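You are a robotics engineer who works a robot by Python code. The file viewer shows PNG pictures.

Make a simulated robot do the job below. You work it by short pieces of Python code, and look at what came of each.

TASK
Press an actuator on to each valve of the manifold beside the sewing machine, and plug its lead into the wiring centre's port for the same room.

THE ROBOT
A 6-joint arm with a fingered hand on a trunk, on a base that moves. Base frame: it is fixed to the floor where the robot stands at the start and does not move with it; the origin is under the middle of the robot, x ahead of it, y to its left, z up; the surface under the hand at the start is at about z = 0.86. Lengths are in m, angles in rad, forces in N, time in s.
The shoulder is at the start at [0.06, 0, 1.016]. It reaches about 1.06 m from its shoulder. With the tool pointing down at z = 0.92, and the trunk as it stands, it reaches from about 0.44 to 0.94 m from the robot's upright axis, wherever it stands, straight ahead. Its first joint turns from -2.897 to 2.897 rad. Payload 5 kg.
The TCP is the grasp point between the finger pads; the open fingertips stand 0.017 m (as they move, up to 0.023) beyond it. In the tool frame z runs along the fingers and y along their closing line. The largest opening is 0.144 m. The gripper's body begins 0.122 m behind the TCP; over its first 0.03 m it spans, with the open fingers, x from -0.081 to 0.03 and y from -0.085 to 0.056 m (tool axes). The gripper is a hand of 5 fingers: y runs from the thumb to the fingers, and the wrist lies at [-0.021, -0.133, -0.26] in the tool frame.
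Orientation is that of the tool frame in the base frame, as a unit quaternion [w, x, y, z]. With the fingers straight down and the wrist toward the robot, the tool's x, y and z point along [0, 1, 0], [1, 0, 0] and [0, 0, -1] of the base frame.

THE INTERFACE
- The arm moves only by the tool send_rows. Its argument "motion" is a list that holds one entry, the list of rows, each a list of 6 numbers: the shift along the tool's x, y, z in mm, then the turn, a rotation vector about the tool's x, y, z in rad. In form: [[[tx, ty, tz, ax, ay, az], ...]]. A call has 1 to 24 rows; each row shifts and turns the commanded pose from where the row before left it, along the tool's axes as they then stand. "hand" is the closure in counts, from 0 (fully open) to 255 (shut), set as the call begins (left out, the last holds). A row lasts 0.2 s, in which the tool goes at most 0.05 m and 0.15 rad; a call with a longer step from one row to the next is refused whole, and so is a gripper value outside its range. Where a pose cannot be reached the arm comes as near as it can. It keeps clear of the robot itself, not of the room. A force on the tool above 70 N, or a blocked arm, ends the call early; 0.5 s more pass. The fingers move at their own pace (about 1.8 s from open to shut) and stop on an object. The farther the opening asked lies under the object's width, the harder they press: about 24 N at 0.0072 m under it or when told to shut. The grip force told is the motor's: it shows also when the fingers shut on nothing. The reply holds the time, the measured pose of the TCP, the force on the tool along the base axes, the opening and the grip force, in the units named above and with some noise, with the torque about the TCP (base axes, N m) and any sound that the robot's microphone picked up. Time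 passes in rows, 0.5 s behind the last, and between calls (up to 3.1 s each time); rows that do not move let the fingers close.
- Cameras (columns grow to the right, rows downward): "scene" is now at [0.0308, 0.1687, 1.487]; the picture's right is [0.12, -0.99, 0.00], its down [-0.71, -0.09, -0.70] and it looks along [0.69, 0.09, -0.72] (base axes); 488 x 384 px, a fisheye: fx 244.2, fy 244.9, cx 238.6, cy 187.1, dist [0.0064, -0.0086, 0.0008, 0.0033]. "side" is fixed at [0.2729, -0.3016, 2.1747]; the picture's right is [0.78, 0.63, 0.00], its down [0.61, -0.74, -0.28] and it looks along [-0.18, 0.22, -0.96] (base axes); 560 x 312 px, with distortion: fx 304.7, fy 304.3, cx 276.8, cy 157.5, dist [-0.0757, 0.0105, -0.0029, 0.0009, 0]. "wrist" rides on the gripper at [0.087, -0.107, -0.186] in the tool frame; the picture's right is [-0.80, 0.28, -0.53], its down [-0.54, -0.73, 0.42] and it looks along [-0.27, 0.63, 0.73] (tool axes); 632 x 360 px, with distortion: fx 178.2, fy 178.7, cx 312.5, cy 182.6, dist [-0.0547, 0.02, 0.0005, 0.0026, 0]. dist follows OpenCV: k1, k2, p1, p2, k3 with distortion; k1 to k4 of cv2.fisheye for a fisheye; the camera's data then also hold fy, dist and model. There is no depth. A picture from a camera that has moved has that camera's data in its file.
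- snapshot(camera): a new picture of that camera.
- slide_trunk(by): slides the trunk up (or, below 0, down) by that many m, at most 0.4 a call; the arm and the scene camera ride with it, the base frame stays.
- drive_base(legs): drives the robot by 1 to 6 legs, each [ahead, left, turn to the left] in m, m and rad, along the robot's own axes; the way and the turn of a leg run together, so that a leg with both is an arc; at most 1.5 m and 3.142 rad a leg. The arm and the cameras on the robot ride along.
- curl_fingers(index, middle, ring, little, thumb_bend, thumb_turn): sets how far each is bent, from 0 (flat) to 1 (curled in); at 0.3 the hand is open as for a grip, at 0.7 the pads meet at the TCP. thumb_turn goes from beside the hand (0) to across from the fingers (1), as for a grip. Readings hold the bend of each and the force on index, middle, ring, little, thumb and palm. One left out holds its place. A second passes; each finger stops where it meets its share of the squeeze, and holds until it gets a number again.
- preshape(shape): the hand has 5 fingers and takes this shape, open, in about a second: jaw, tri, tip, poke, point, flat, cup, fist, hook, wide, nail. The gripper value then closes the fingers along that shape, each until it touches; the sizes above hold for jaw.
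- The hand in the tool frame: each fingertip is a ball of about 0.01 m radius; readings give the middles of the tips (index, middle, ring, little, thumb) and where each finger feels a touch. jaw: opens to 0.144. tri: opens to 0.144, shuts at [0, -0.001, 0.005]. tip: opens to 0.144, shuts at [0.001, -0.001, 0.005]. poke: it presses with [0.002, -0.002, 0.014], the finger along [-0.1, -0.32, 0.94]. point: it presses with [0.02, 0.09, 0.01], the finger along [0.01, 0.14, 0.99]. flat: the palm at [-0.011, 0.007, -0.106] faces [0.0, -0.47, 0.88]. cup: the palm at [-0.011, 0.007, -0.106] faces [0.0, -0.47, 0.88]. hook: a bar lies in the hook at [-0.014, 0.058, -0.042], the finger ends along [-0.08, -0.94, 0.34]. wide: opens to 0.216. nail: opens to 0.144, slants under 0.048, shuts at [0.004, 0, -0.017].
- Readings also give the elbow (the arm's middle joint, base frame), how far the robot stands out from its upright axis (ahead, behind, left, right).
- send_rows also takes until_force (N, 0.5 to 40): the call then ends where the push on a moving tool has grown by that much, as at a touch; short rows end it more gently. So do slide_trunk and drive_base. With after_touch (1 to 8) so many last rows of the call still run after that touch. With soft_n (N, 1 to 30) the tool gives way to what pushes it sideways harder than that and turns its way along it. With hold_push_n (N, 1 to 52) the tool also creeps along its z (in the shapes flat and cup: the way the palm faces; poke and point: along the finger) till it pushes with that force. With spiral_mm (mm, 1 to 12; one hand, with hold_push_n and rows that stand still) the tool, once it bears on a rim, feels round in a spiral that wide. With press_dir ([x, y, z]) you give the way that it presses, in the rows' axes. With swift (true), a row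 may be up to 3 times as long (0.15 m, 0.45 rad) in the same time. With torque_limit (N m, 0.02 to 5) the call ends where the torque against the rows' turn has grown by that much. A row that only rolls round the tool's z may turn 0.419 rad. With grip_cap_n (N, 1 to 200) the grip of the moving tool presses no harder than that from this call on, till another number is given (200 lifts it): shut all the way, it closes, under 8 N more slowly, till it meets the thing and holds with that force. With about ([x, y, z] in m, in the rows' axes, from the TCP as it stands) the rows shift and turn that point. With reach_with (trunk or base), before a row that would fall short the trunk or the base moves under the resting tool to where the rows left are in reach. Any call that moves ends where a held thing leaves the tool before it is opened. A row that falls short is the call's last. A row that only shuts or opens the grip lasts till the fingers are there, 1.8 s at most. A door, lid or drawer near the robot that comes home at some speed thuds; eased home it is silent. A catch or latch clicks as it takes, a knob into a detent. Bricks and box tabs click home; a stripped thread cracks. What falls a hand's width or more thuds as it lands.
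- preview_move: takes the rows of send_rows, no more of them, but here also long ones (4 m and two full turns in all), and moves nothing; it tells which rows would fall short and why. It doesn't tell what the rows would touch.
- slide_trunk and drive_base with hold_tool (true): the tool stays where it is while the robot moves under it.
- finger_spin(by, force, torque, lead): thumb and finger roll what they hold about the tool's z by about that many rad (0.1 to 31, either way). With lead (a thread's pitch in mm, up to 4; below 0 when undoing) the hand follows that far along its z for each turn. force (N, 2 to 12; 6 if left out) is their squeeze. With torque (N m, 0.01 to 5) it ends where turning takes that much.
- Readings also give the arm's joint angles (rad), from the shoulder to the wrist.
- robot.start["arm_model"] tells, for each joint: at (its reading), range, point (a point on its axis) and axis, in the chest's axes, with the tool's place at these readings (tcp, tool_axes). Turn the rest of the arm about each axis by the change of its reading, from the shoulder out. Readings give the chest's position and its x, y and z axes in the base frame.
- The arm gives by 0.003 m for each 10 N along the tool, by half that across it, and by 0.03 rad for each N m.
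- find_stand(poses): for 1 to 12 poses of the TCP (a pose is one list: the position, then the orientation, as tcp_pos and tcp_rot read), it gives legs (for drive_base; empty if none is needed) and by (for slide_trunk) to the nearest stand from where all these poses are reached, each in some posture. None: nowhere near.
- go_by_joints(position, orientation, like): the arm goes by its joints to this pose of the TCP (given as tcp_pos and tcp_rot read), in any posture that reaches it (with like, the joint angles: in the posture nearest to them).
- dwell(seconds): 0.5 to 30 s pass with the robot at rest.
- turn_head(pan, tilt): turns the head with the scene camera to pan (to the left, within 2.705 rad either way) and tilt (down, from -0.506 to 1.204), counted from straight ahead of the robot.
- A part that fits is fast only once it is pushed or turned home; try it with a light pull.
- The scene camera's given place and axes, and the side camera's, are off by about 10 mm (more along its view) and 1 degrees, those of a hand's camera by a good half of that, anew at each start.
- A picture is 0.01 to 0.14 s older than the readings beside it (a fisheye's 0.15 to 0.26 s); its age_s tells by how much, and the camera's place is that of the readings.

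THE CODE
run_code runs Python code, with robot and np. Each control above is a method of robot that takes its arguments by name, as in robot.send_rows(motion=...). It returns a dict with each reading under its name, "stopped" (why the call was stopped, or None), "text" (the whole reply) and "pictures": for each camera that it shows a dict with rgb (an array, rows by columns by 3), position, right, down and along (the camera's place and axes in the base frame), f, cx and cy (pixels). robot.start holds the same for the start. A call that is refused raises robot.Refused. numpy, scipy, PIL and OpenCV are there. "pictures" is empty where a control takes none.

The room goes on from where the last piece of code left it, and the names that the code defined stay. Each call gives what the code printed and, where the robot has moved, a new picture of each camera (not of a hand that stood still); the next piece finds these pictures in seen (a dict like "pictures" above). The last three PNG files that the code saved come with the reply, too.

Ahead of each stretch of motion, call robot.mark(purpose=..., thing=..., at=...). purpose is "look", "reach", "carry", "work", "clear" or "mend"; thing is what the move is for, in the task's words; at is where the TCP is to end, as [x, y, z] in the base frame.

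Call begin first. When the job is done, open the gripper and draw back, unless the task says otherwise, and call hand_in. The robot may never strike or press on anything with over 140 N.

Request:
begin()

```text
The code runs in /workdir/runs/start0.
t: 0.0
tcp_pos: [0.4295, 0.3256, 1.0964]
tcp_rot: [0.0, 0.707, 0.707, 0.0]
wrist_force: [0.3, -0.2, -0.3]
torque: [-0.02, 0.04, 0.01]
width: 0.1436
finger_force: 0.1
shape: jaw
bend: [0.3, 0.3, 0.3, 0.3, 0.3, 0.97]
finger forces: [0.0, 0.0, 0.0, 0.1, 0.0, 0.0]
fingertips: [[0.0088, 0.0811, 0.0048], [-0.0164, 0.082, 0.0063], [-0.0396, 0.0829, -0.0005], [-0.061, 0.0792, -0.026], [0.0002, -0.0833, 0.0029]]
joint angles: [-0.909, -0.188, 0.0, 1.885, -0.922, 1.278, 0.731]
elbow: [0.044, -0.0224, 1.3697]
trunk travel left (down, up): [-0.425, 0.165]
robot x, y, heading: [-0.003, -0.0016, 0.001]
stands out: [0.537, 0.319, 0.431, 0.319]
chest position: [-0.0014, 0.0015, 1.0167]
chest axes: [[1.0, 0.0, -0.0002], [0.0, 1.0, -0.0011], [0.0002, 0.0011, 1.0]]
head pan, tilt: [0.124, 0.799]
at 0 s; pictures: scene, wrist, side
```

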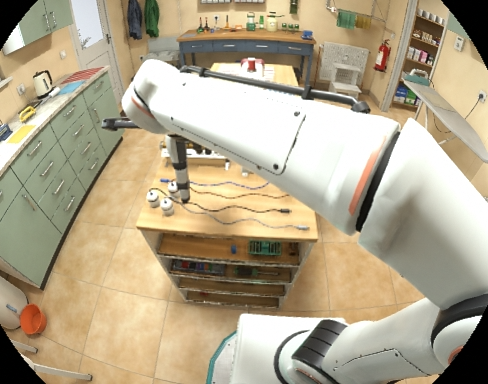

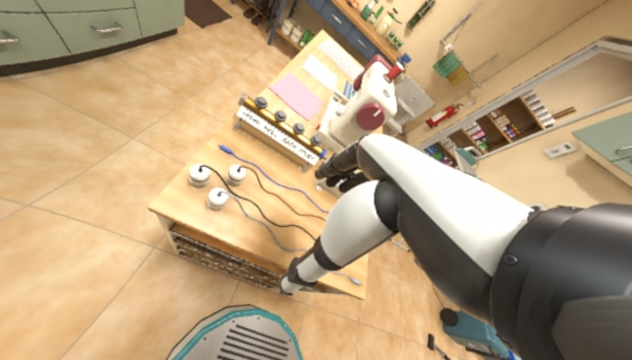

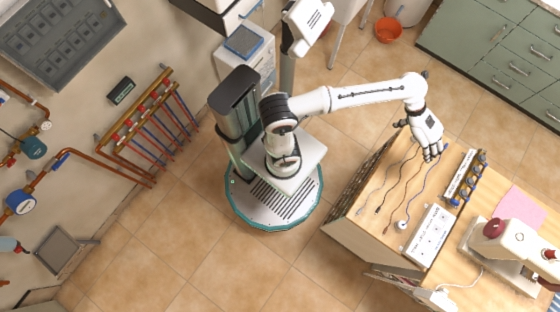

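```python
import numpy as np, cv2, json
from PIL import Image
S=robot.start
print([k for k in S])
for k,p in S['pictures'].items():
    print(k,{a:(b if a!='rgb' else b.shape) for a,b in p.items()})
print(S['arm_model'])
print(S['text'])
def save(p,name,box=None,sc=3):
    im=p['rgb'] if isinstance(p,dict) else p
    im=np.asarray(im).astype(np.uint8)
    if box: im=im[box[1]:box[3],box[0]:box[2]]
    im=cv2.resize(im,None,fx=sc,fy=sc,interpolation=cv2.INTER_CUBIC)
    Image.fromarray(im).save(name)
P=S['pictures']
save(P['scene'],'a.png',(120,120,330,260),6)
save(P['wrist'],'b.png',(140,60,400,310),5)
save(P['side'],'c.png',(320,110,560,312),6)
```

```text
['stopped', 'text', 't', 'tcp_pos', 'tcp_rot', 'wrist_force', 'torque', 'width', 'finger_force', 'shape', 'bend', 'finger forces', 'fingertips', 'joint angles', 'elbow', 'trunk travel left (down, up)', 'robot x, y, heading', 'stands out', 'chest position', 'chest axes', 'head pan, tilt', 'pictures', 'arm_model']
scene {'position': array([0.0308, 0.1687, 1.487 ]), 'right': array([ 0.1238, -0.9923,  0.001 ]), 'down': array([-0.7121, -0.0896, -0.6964]), 'along': array([ 0.6911,  0.0855, -0.7177]), 'f': 244.2, 'cx': 238.6, 'cy': 187.1, 'fy': 244.9, 'dist': array([ 0.0064, -0.0086,  0.0008,  0.0033]), 'model': 'fisheye', 'age_s': 0.208, 'rgb': (384, 488, 3)}
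wrist {'position': array([0.3226, 0.4133, 1.2845]), 'right': array([ 0.2856, -0.7958,  0.534 ]), 'down': array([-0.7255, -0.5436, -0.4221]), 'along': array([ 0.6261, -0.2669, -0.7326]), 'f': 178.2, 'cx': 312.5, 'cy': 182.6, 'fy': 178.7, 'dist': array([-0.0547,  0.02  ,  0.0005,  0.0026,  0.    ]), 'model': 'radial', 'age_s': 0.098, 'rgb': (360, 632, 3)}
side {'position': array([ 0.2729, -0.3016,  2.1747]), 'right': array([0.7757, 0.6311, 0.    ]), 'down': array([ 0.6058, -0.7446, -0.2803]), 'along': array([-0.1769,  0.2174, -0.9599]), 'f': 304.7, 'cx': 276.8, 'cy': 157.5, 'fy': 304.3, 'dist': array([-0.0757,  0.0105, -0.0029,  0.0009,  0.    ]), 'model': 'radial', 'age_s': 0.088, 'rgb': (312, 560, 3)}
{'at': [-0.91001, -0.1885, 0.0, 1.88513, -0.92206, 1.27776, 0.73182], 'range': [[-2.86234, 2.86234], [-1.46608, 2.05949], [0.0, 0.0], [0.03491, 2.56563], [-2.86234, 2.86234], [-2.86234, 2.86234], [-3.00197, 3.00197]], 'point': [[0.0598, -0.0009, -0.1714], [0.0598, -0.0011, 0.0003], [0.0475, -0.0169, 0.1045], [0.0426, -0.0235, 0.355], [0.1255, 0.0832, 0.3775], [0.2954, 0.3018, 0.3428], [0.3375, 0.3019, 0.2869]], 'axis': [[0.0002, 0.0011, -1.0], [-0.7896, 0.6137, 0.0005], [0.0, 0.0, 0.0], [-0.7896, 0.6137, 0.0005], [0.6089, 0.7834, -0.1245], [-0.1615, 0.6452, -0.7467], [0.6016, 0.0013, -0.7988]], 'slides': [False, False, False, False, False, False, False], 'tcp': [0.4286, 0.3235, 0.0826], 'tool_axes': [[-0.0003, 1.0, 0.0014], [1.0, 0.0003, -0.0003], [-0.0003, 0.0015, -1.0]]}
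t: 0.0
tcp_pos: [0.4295, 0.3256, 1.0964]
tcp_rot: [0.0, 0.707, 0.707, 0.0]
wrist_force: [0.3, -0.2, -0.3]
torque: [-0.02, 0.04, 0.01]
width: 0.1436
finger_force: 0.1
shape: jaw
bend: [0.3, 0.3, 0.3, 0.3, 0.3, 0.97]
finger forces: [0.0, 0.0, 0.0, 0.1, 0.0, 0.0]
fingertips: [[0.0088, 0.0811, 0.0048], [-0.0164, 0.082, 0.0063], [-0.0396, 0.0829, -0.0005], [-0.061, 0.0792, -0.026], [0.0002, -0.0833, 0.0029]]
joint angles: [-0.909, -0.188, 0.0, 1.885, -0.922, 1.278, 0.731]
elbow: [0.044, -0.0224, 1.3697]
trunk travel left (down, up): [-0.425, 0.165]
robot x, y, heading: [-0.003, -0.0016, 0.001]
stands out: [0.537, 0.319, 0.431, 0.319]
chest position: [-0.0014, 0.0015, 1.0167]
chest axes: [[1.0, 0.0, -0.0002], [0.0, 1.0, -0.0011], [0.0002, 0.0011, 1.0]]
head pan, tilt: [0.124, 0.799]
at 0 s; pictures: a.png, b.png, c.png
```

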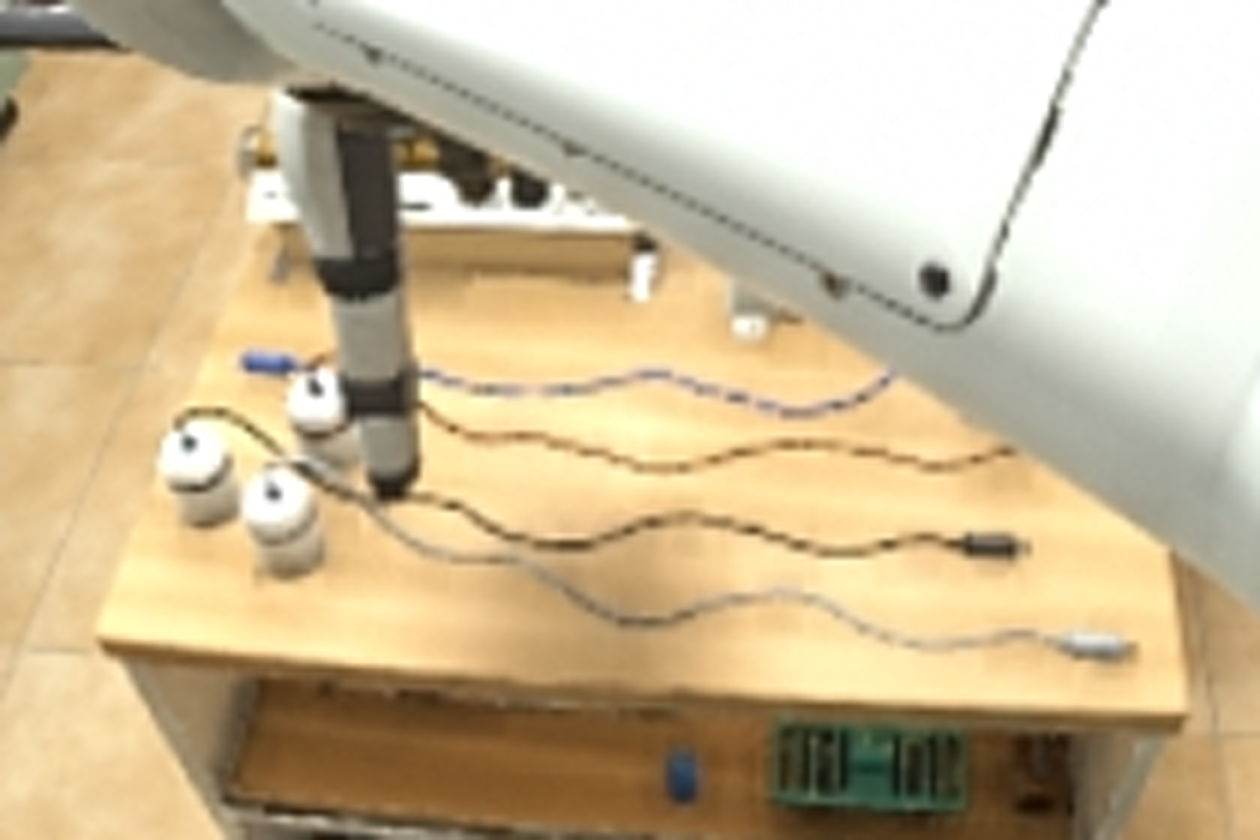

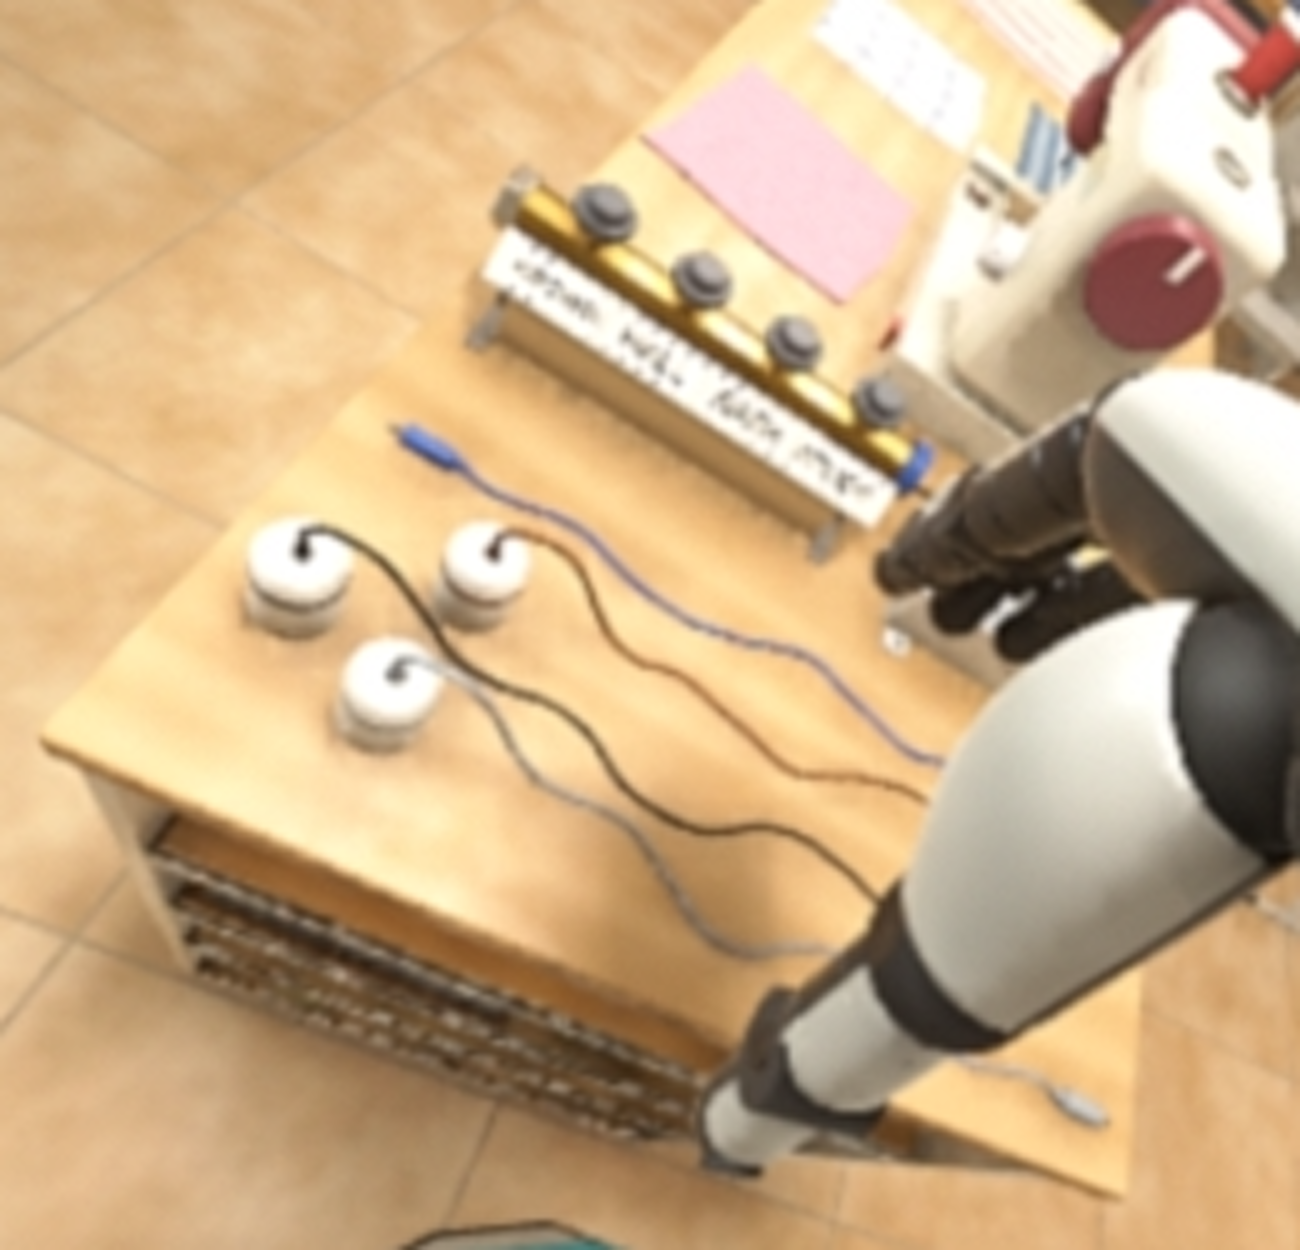

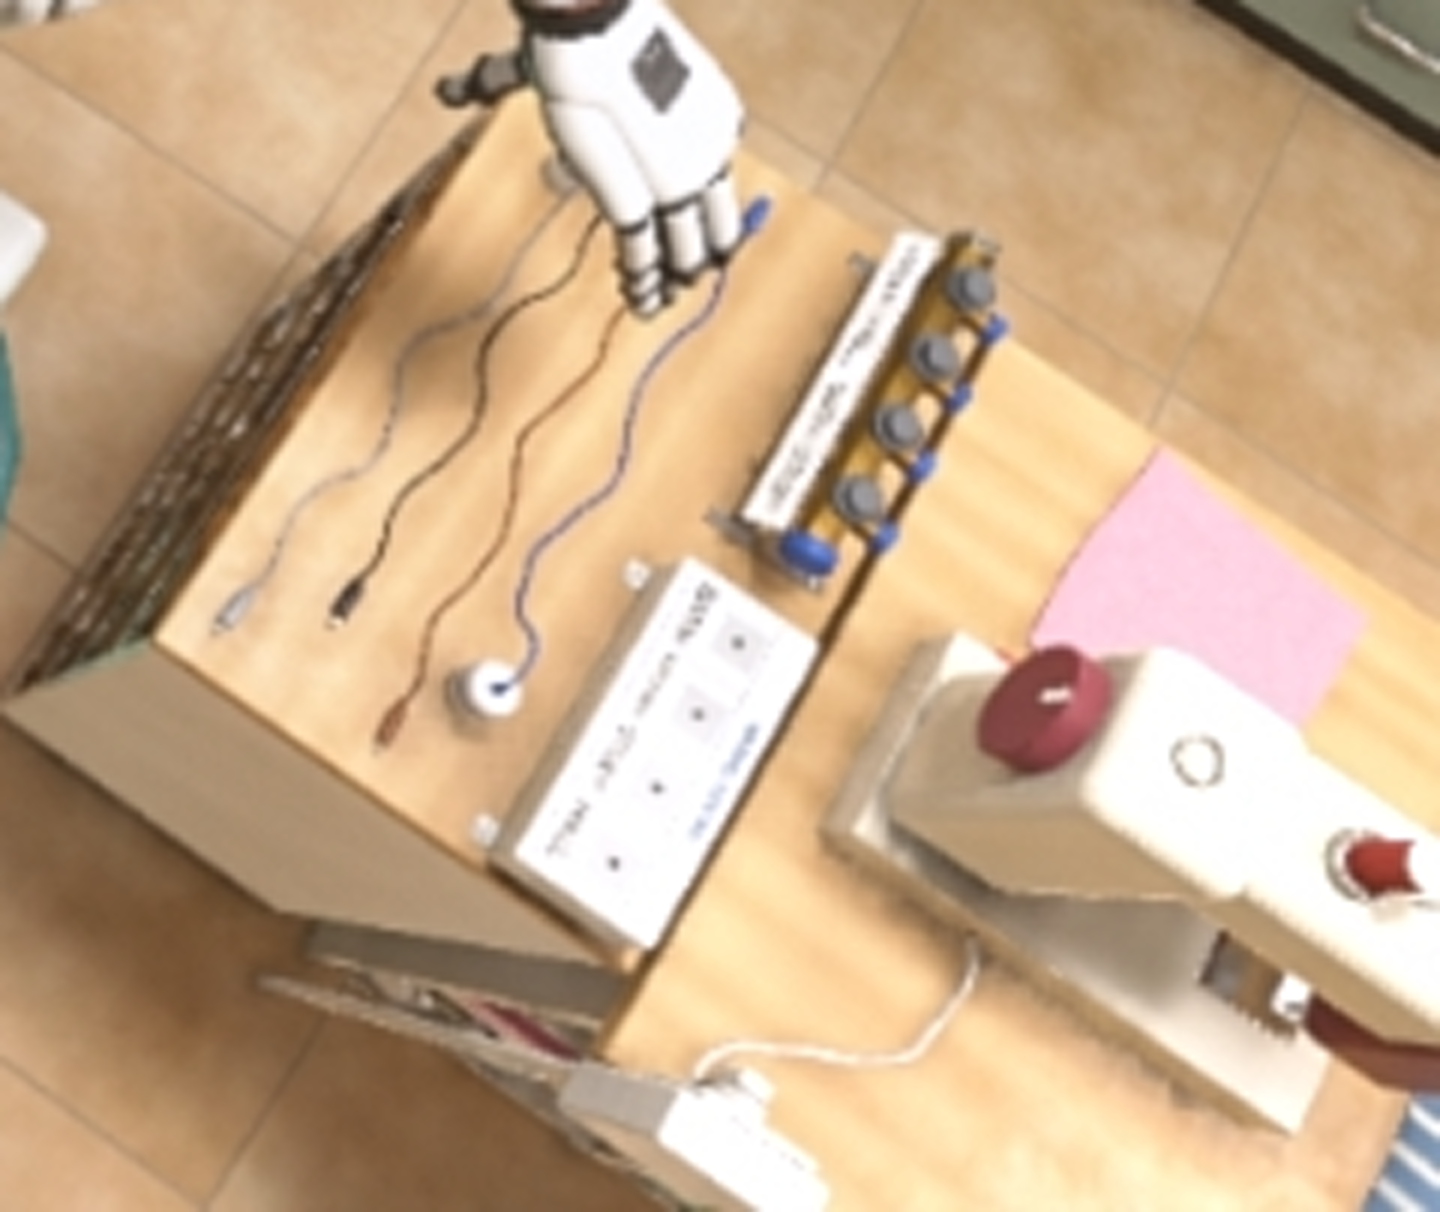

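```python
from scipy.spatial.transform import Rotation as Rot
np.set_printoptions(precision=4,suppress=True,linewidth=160)
def Kmat(p): return np.array([[p['f'],0,p['cx']],[0,p.get('fy',p['f']),p['cy']],[0,0,1.]])
def Rcam(p):
    R=np.array([p['right'],p['down'],p['along']],float)
    U,_,Vt=np.linalg.svd(R); return U@Vt
def proj(p,X):
    X=np.atleast_2d(np.asarray(X,float)); c=(X-p['position'])@Rcam(p).T
    x=c[:,0]/c[:,2]; y=c[:,1]/c[:,2]; d=p['dist']
    if p['model']=='fisheye':
        r=np.hypot(c[:,0],c[:,1]); th=np.arctan2(r,c[:,2]); t2=th*th
        td=th*(1+d[0]*t2+d[1]*t2**2+d[2]*t2**3+d[3]*t2**4)
        xd=c[:,0]/np.maximum(r,1e-12)*td; yd=c[:,1]/np.maximum(r,1e-12)*td
    else:
        r2=x*x+y*y; k=1+d[0]*r2+d[1]*r2**2+d[4]*r2**3
        xd=x*k+2*d[2]*x*y+d[3]*(r2+2*x*x); yd=y*k+d[2]*(r2+2*y*y)+2*d[3]*x*y
    return np.stack([xd*p['f']+p['cx'],yd*p['fy']+p['cy']],1)
def ray(p,uv):
    uv=np.array(uv,float).reshape(1,1,2)
    if p['model']=='fisheye': n=cv2.fisheye.undistortPoints(uv,Kmat(p),np.array(p['dist'],float))
    else: n=cv2.undistortPointsIter(uv,Kmat(p),np.array(p['dist'],float),None,None,(3,100,1e-10))
    v=np.array([n[0,0,0],n[0,0,1],1.]); v=Rcam(p).T@v
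    return v/np.linalg.norm(v)
def onz(p,uv,z):
    v=ray(p,uv); o=np.array(p['position']); return o+v*(z-o[2])/v[2]
def tri(obs):
    A=np.zeros((3,3));b=np.zeros(3)
    for p,uv in obs:
        v=ray(p,uv);M=np.eye(3)-np.outer(v,v);A+=M;b+=M@p['position']
    X=np.linalg.solve(A,b)
    return X,[ (proj(p,X)[0]-uv).round(1) for p,uv in obs]
def snap(cam,n=1):
    ims=[]
    for i in range(n):
        r=robot.snapshot(camera=cam); p=r['pictures'][cam]; ims.append(p['rgb'].astype(np.float32))
    p=dict(p); p['rgb']=np.mean(ims,0); p['read']={k:v for k,v in r.items() if k not in('pictures',)}
    return p
def ortho(p,z,xr,yr,res=0.0005,name=None,grid=0.05):
    # top view, up = +x, left = +y
    xs=np.arange(xr[1],xr[0],-res); ys=np.arange(yr[1],yr[0],-res)
    Y,X=np.meshgrid(ys,xs); uv=proj(p,np.stack([X.ravel(),Y.ravel(),np.full(X.size,z)],1)).astype(np.float32)
    im=cv2.remap(np.asarray(p['rgb'],np.float32),uv[:,0].reshape(X.shape),uv[:,1].reshape(X.shape),cv2.INTER_CUBIC)
    im=np.ascontiguousarray(np.clip(im,0,255).astype(np.uint8))
    if grid:
        for x in np.arange(np.ceil(xr[0]/grid)*grid,xr[1],grid):
            r=int(round((xr[1]-x)/res)); cv2.line(im,(0,r),(12,r),(255,0,0),1); cv2.putText(im,'%.3f'%x,(14,r+4),0,0.4,(255,0,0),1)
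            for y in np.arange(np.ceil(yr[0]/grid)*grid,yr[1],grid):
                c=int(round((yr[1]-y)/res)); cv2.drawMarker(im,(c,r),(0,160,0),cv2.MARKER_CROSS,5,1)
        for y in np.arange(np.ceil(yr[0]/grid)*grid,yr[1],grid):
            c=int(round((yr[1]-y)/res)); cv2.line(im,(c,0),(c,12),(255,0,0),1); cv2.putText(im,'%.3f'%y,(c-18,24),0,0.4,(255,0,0),1)
    if name: Image.fromarray(im).save(name)
    return im
def crop(p,name,box,sc=6,pts=None,step=10):
    im=np.clip(np.asarray(p['rgb'],np.float32),0,255)
    x0,y0,x1,y1=[int(b) for b in box]; x0=max(x0,0);y0=max(y0,0)
    im=cv2.resize(im[y0:y1,x0:x1],None,fx=sc,fy=sc,interpolation=cv2.INTER_CUBIC)
    im=np.ascontiguousarray(np.clip(im,0,255).astype(np.uint8))
    f=lambda u,v:(int(round((u-x0+.5)*sc-.5)),int(round((v-y0+.5)*sc-.5)))
    if step:
        for u in range((x0//step+1)*step,x1,step):
            c=f(u,0)[0]; cv2.line(im,(c,0),(c,8),(255,0,0),1); cv2.putText(im,str(u),(c-12,20),0,0.4,(255,0,0),1)
        for v in range((y0//step+1)*step,y1,step):
            r=f(0,v)[1]; cv2.line(im,(0,r),(8,r),(255,0,0),1); cv2.putText(im,str(v),(10,r+4),0,0.4,(255,0,0),1)
    if pts is not None:
        for u,v in pts: cv2.drawMarker(im,f(u,v),(0,255,0),cv2.MARKER_CROSS,7,1)
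    if name: Image.fromarray(im).save(name)
    return im
side0=snap('side',8); wr0=snap('wrist',8); sc0=snap('scene',8)
print(side0['read'])
ortho(side0,0.86,(0.35,0.95),(-0.35,0.45),0.0006,'a.png')
ortho(wr0,0.86,(0.35,0.95),(-0.35,0.45),0.0006,'b.png')
ortho(sc0,0.86,(0.35,0.95),(-0.35,0.45),0.0006,'c.png')
```

```text
{'stopped': None, 'text': 'taken', 'taken': ''}
at 0 s; pictures: a.png, b.png, c.png
```

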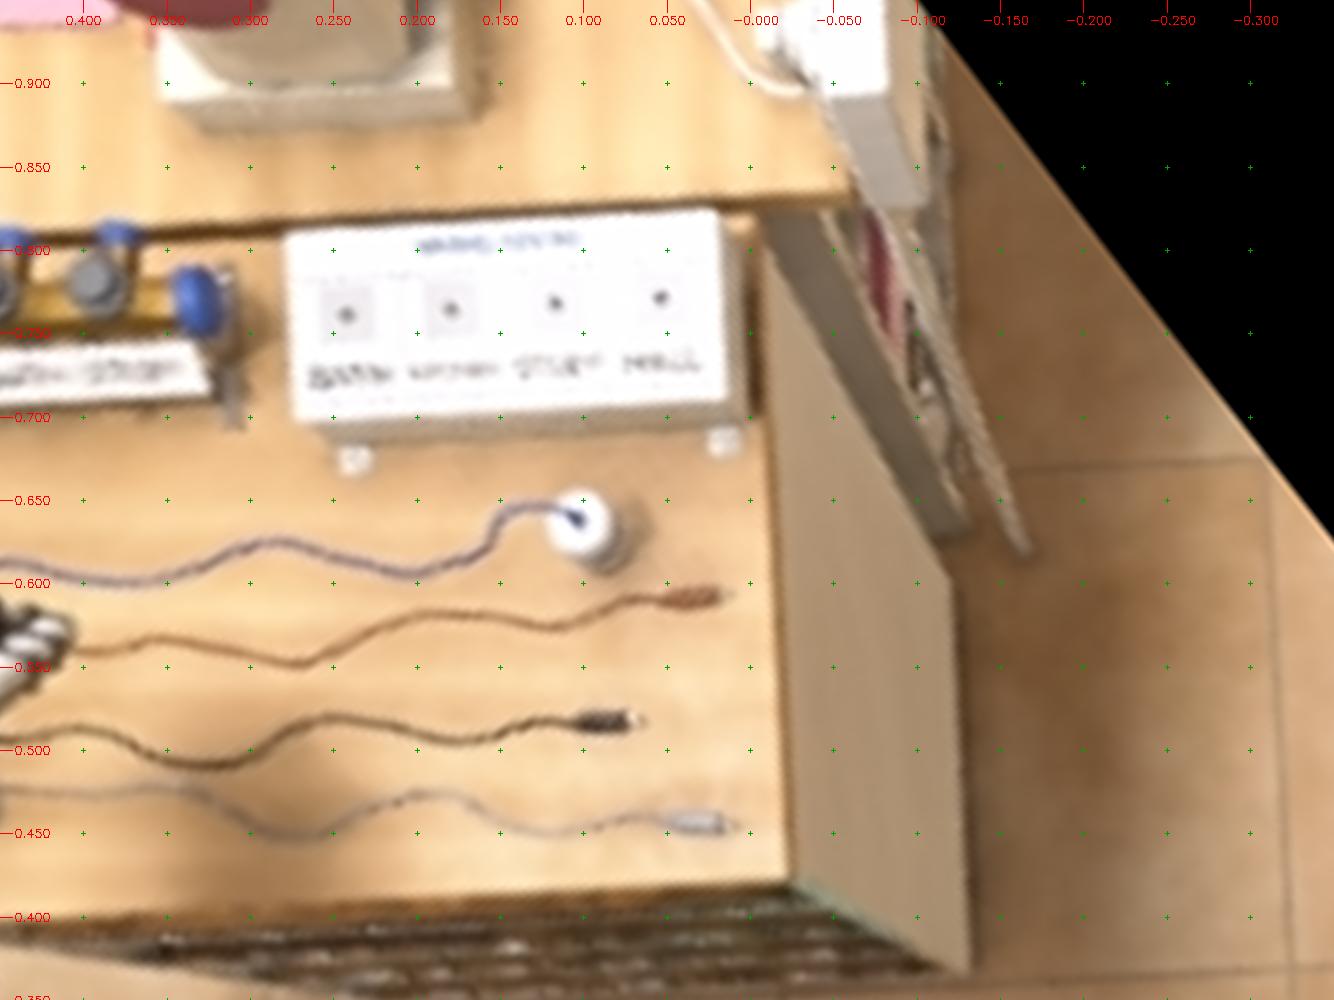

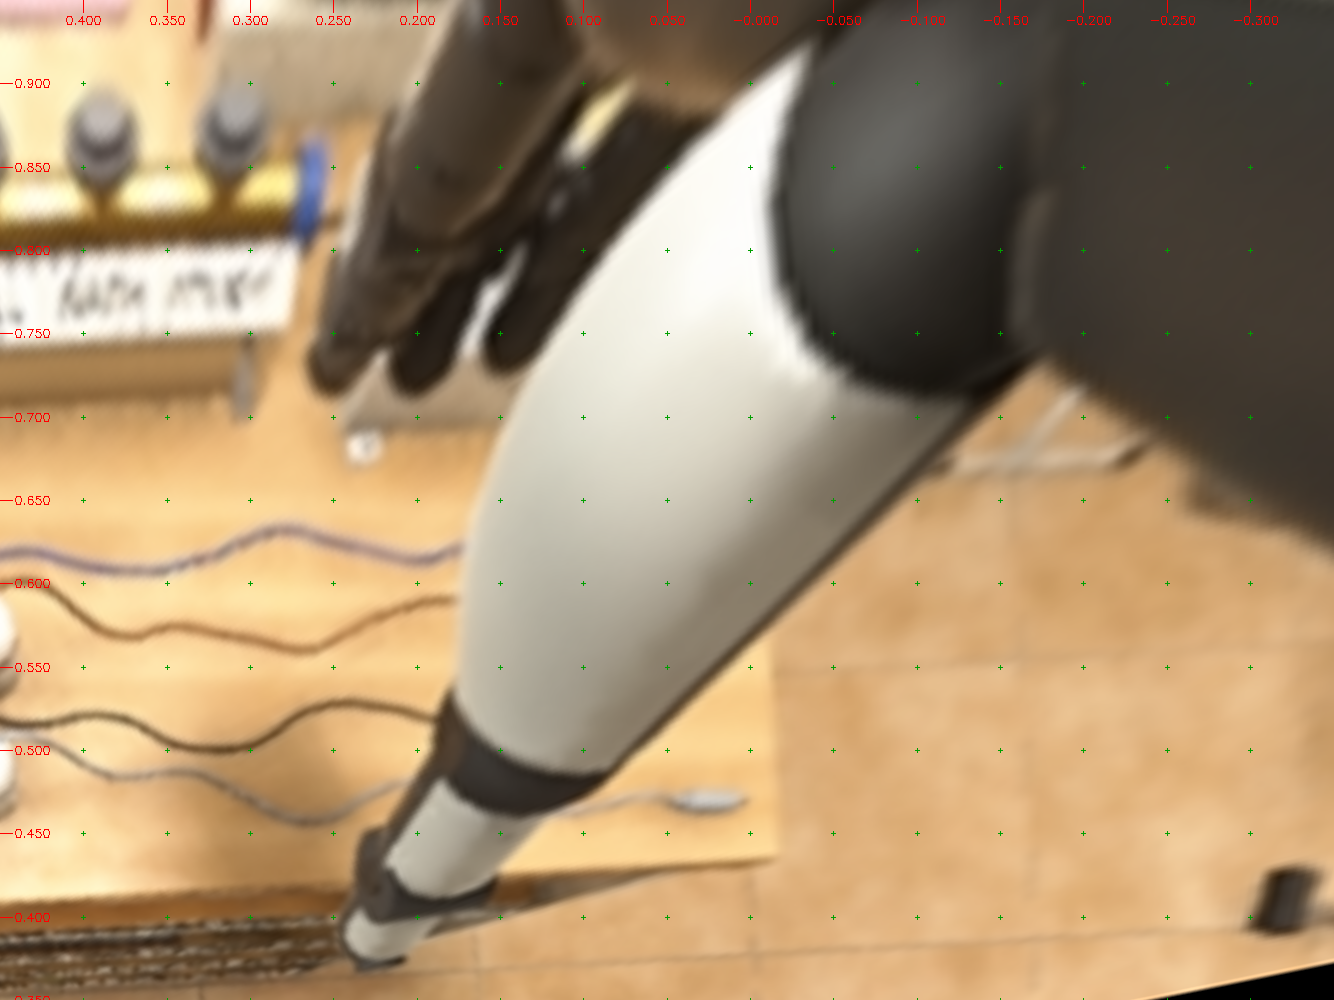

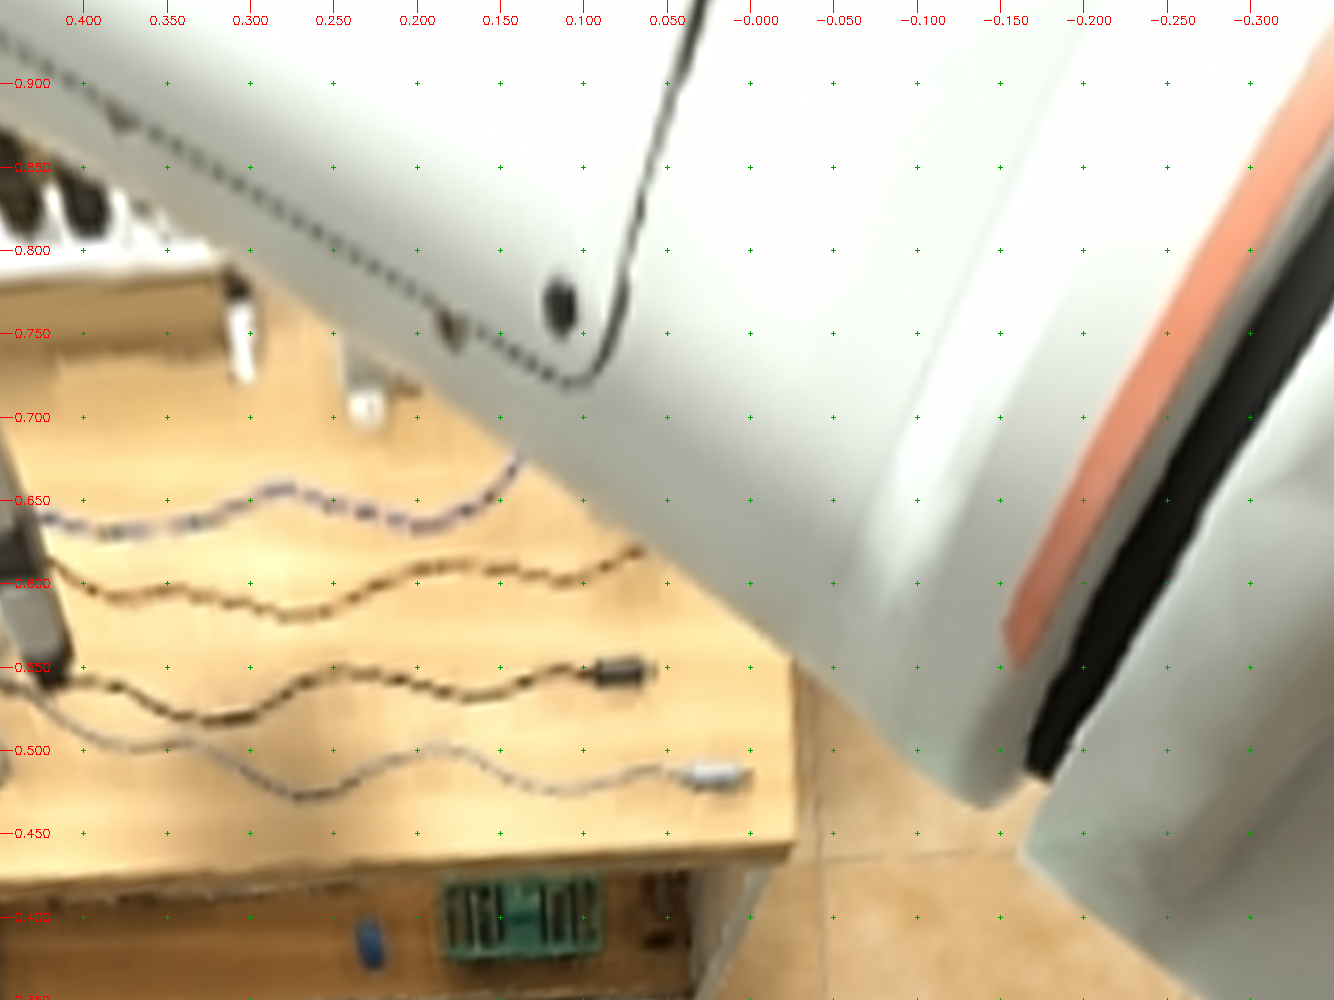

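```python
ortho(side0,0.86,(0.35,0.95),(-0.08,0.72),0.0006,'a.png')
ortho(wr0,0.86,(0.35,0.95),(-0.08,0.72),0.0006,'b.png')
ortho(sc0,0.86,(0.35,0.95),(-0.08,0.72),0.0006,'c.png')
```

```text
at 0 s; pictures: a.png, b.png, c.png
```

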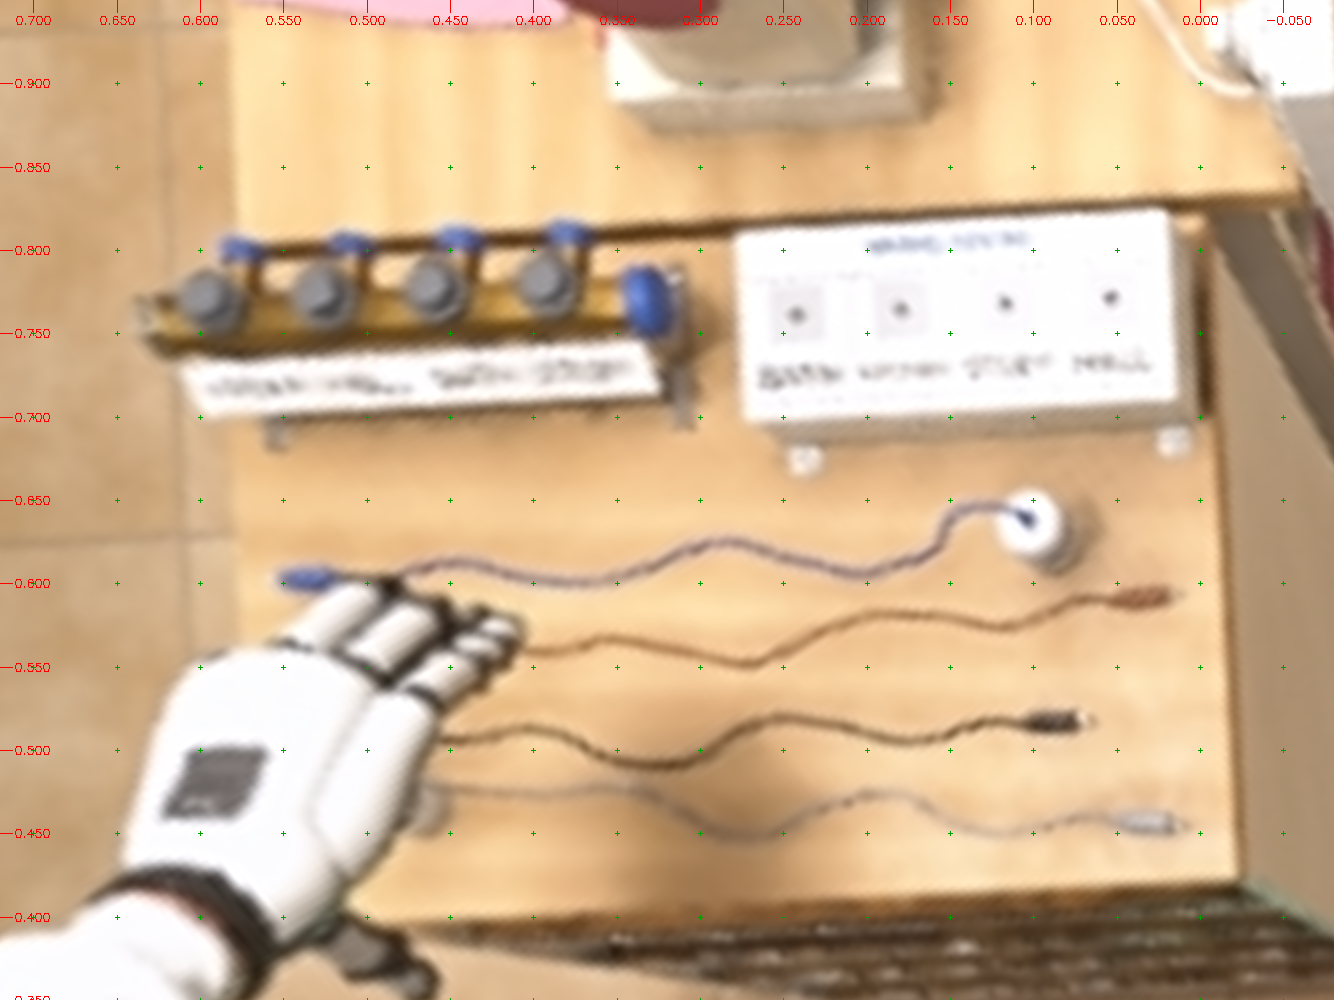

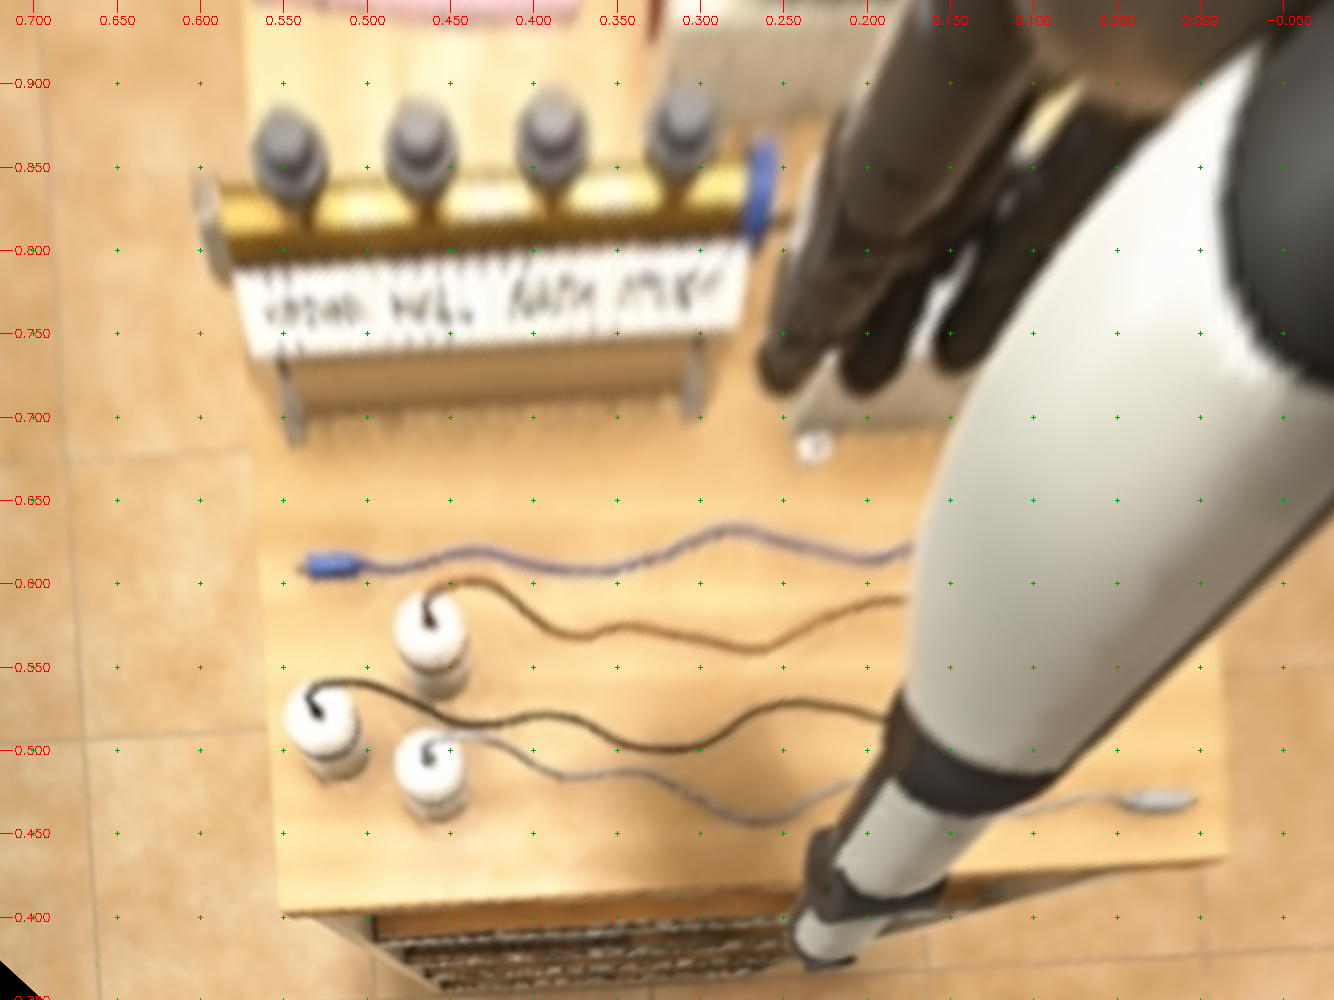

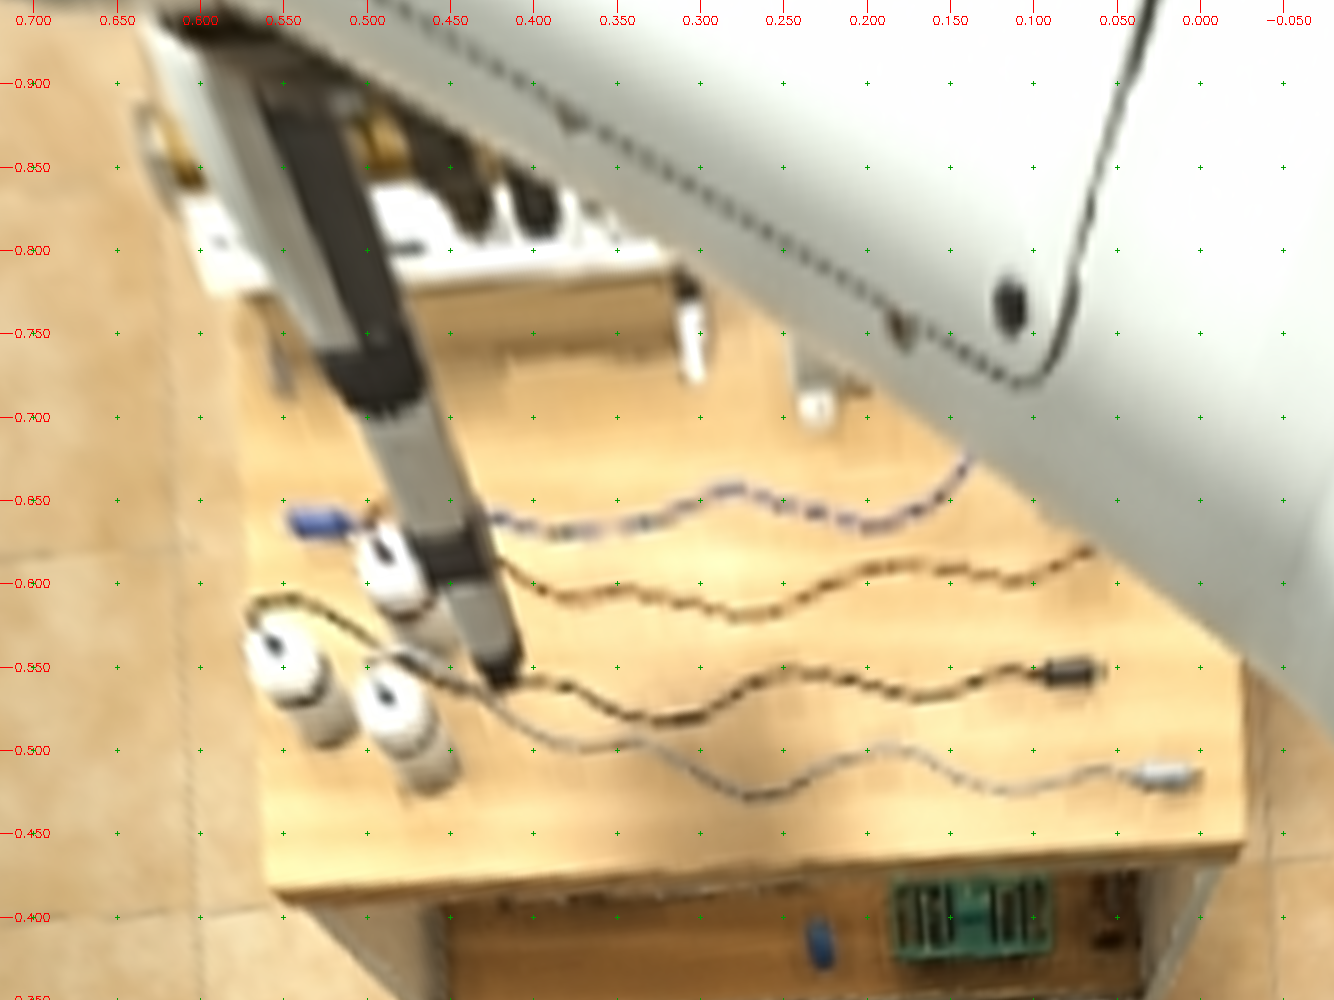

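```python
def q2R(q): return Rot.from_quat([q[1],q[2],q[3],q[0]]).as_matrix()
def R2q(R):
    q=Rot.from_matrix(R).as_quat(); return [q[3],q[0],q[1],q[2]]
p0=np.array(S['tcp_pos']);R0=q2R(S['tcp_rot'])
tips=np.array(S['fingertips'])@R0.T+p0
print(R0, proj(wr0,tips))
print('cam in tool',R0.T@(wr0['position']-p0), Rcam(wr0)@R0)
crop(wr0,'a.png',(225,85,395,200),8,proj(wr0,tips))
crop(wr0,'b.png',(140,135,380,310),6,proj(wr0,tips))
crop(side0,'c.png',(380,135,520,275),9)
```

```text
[[ 0.  1.  0.]
 [ 1.  0.  0.]
 [ 0.  0. -1.]] [[321.0729 174.8857]
 [332.8774 183.5837]
 [346.4545 189.1687]
 [367.3885 191.8237]
 [287.54   291.9558]]
cam in tool [ 0.0877 -0.1069 -0.1881] [[-0.7958  0.2856 -0.534 ]
 [-0.5436 -0.7255  0.4221]
 [-0.2669  0.6261  0.7326]]
at 0 s; pictures: a.png, b.png, c.png
```

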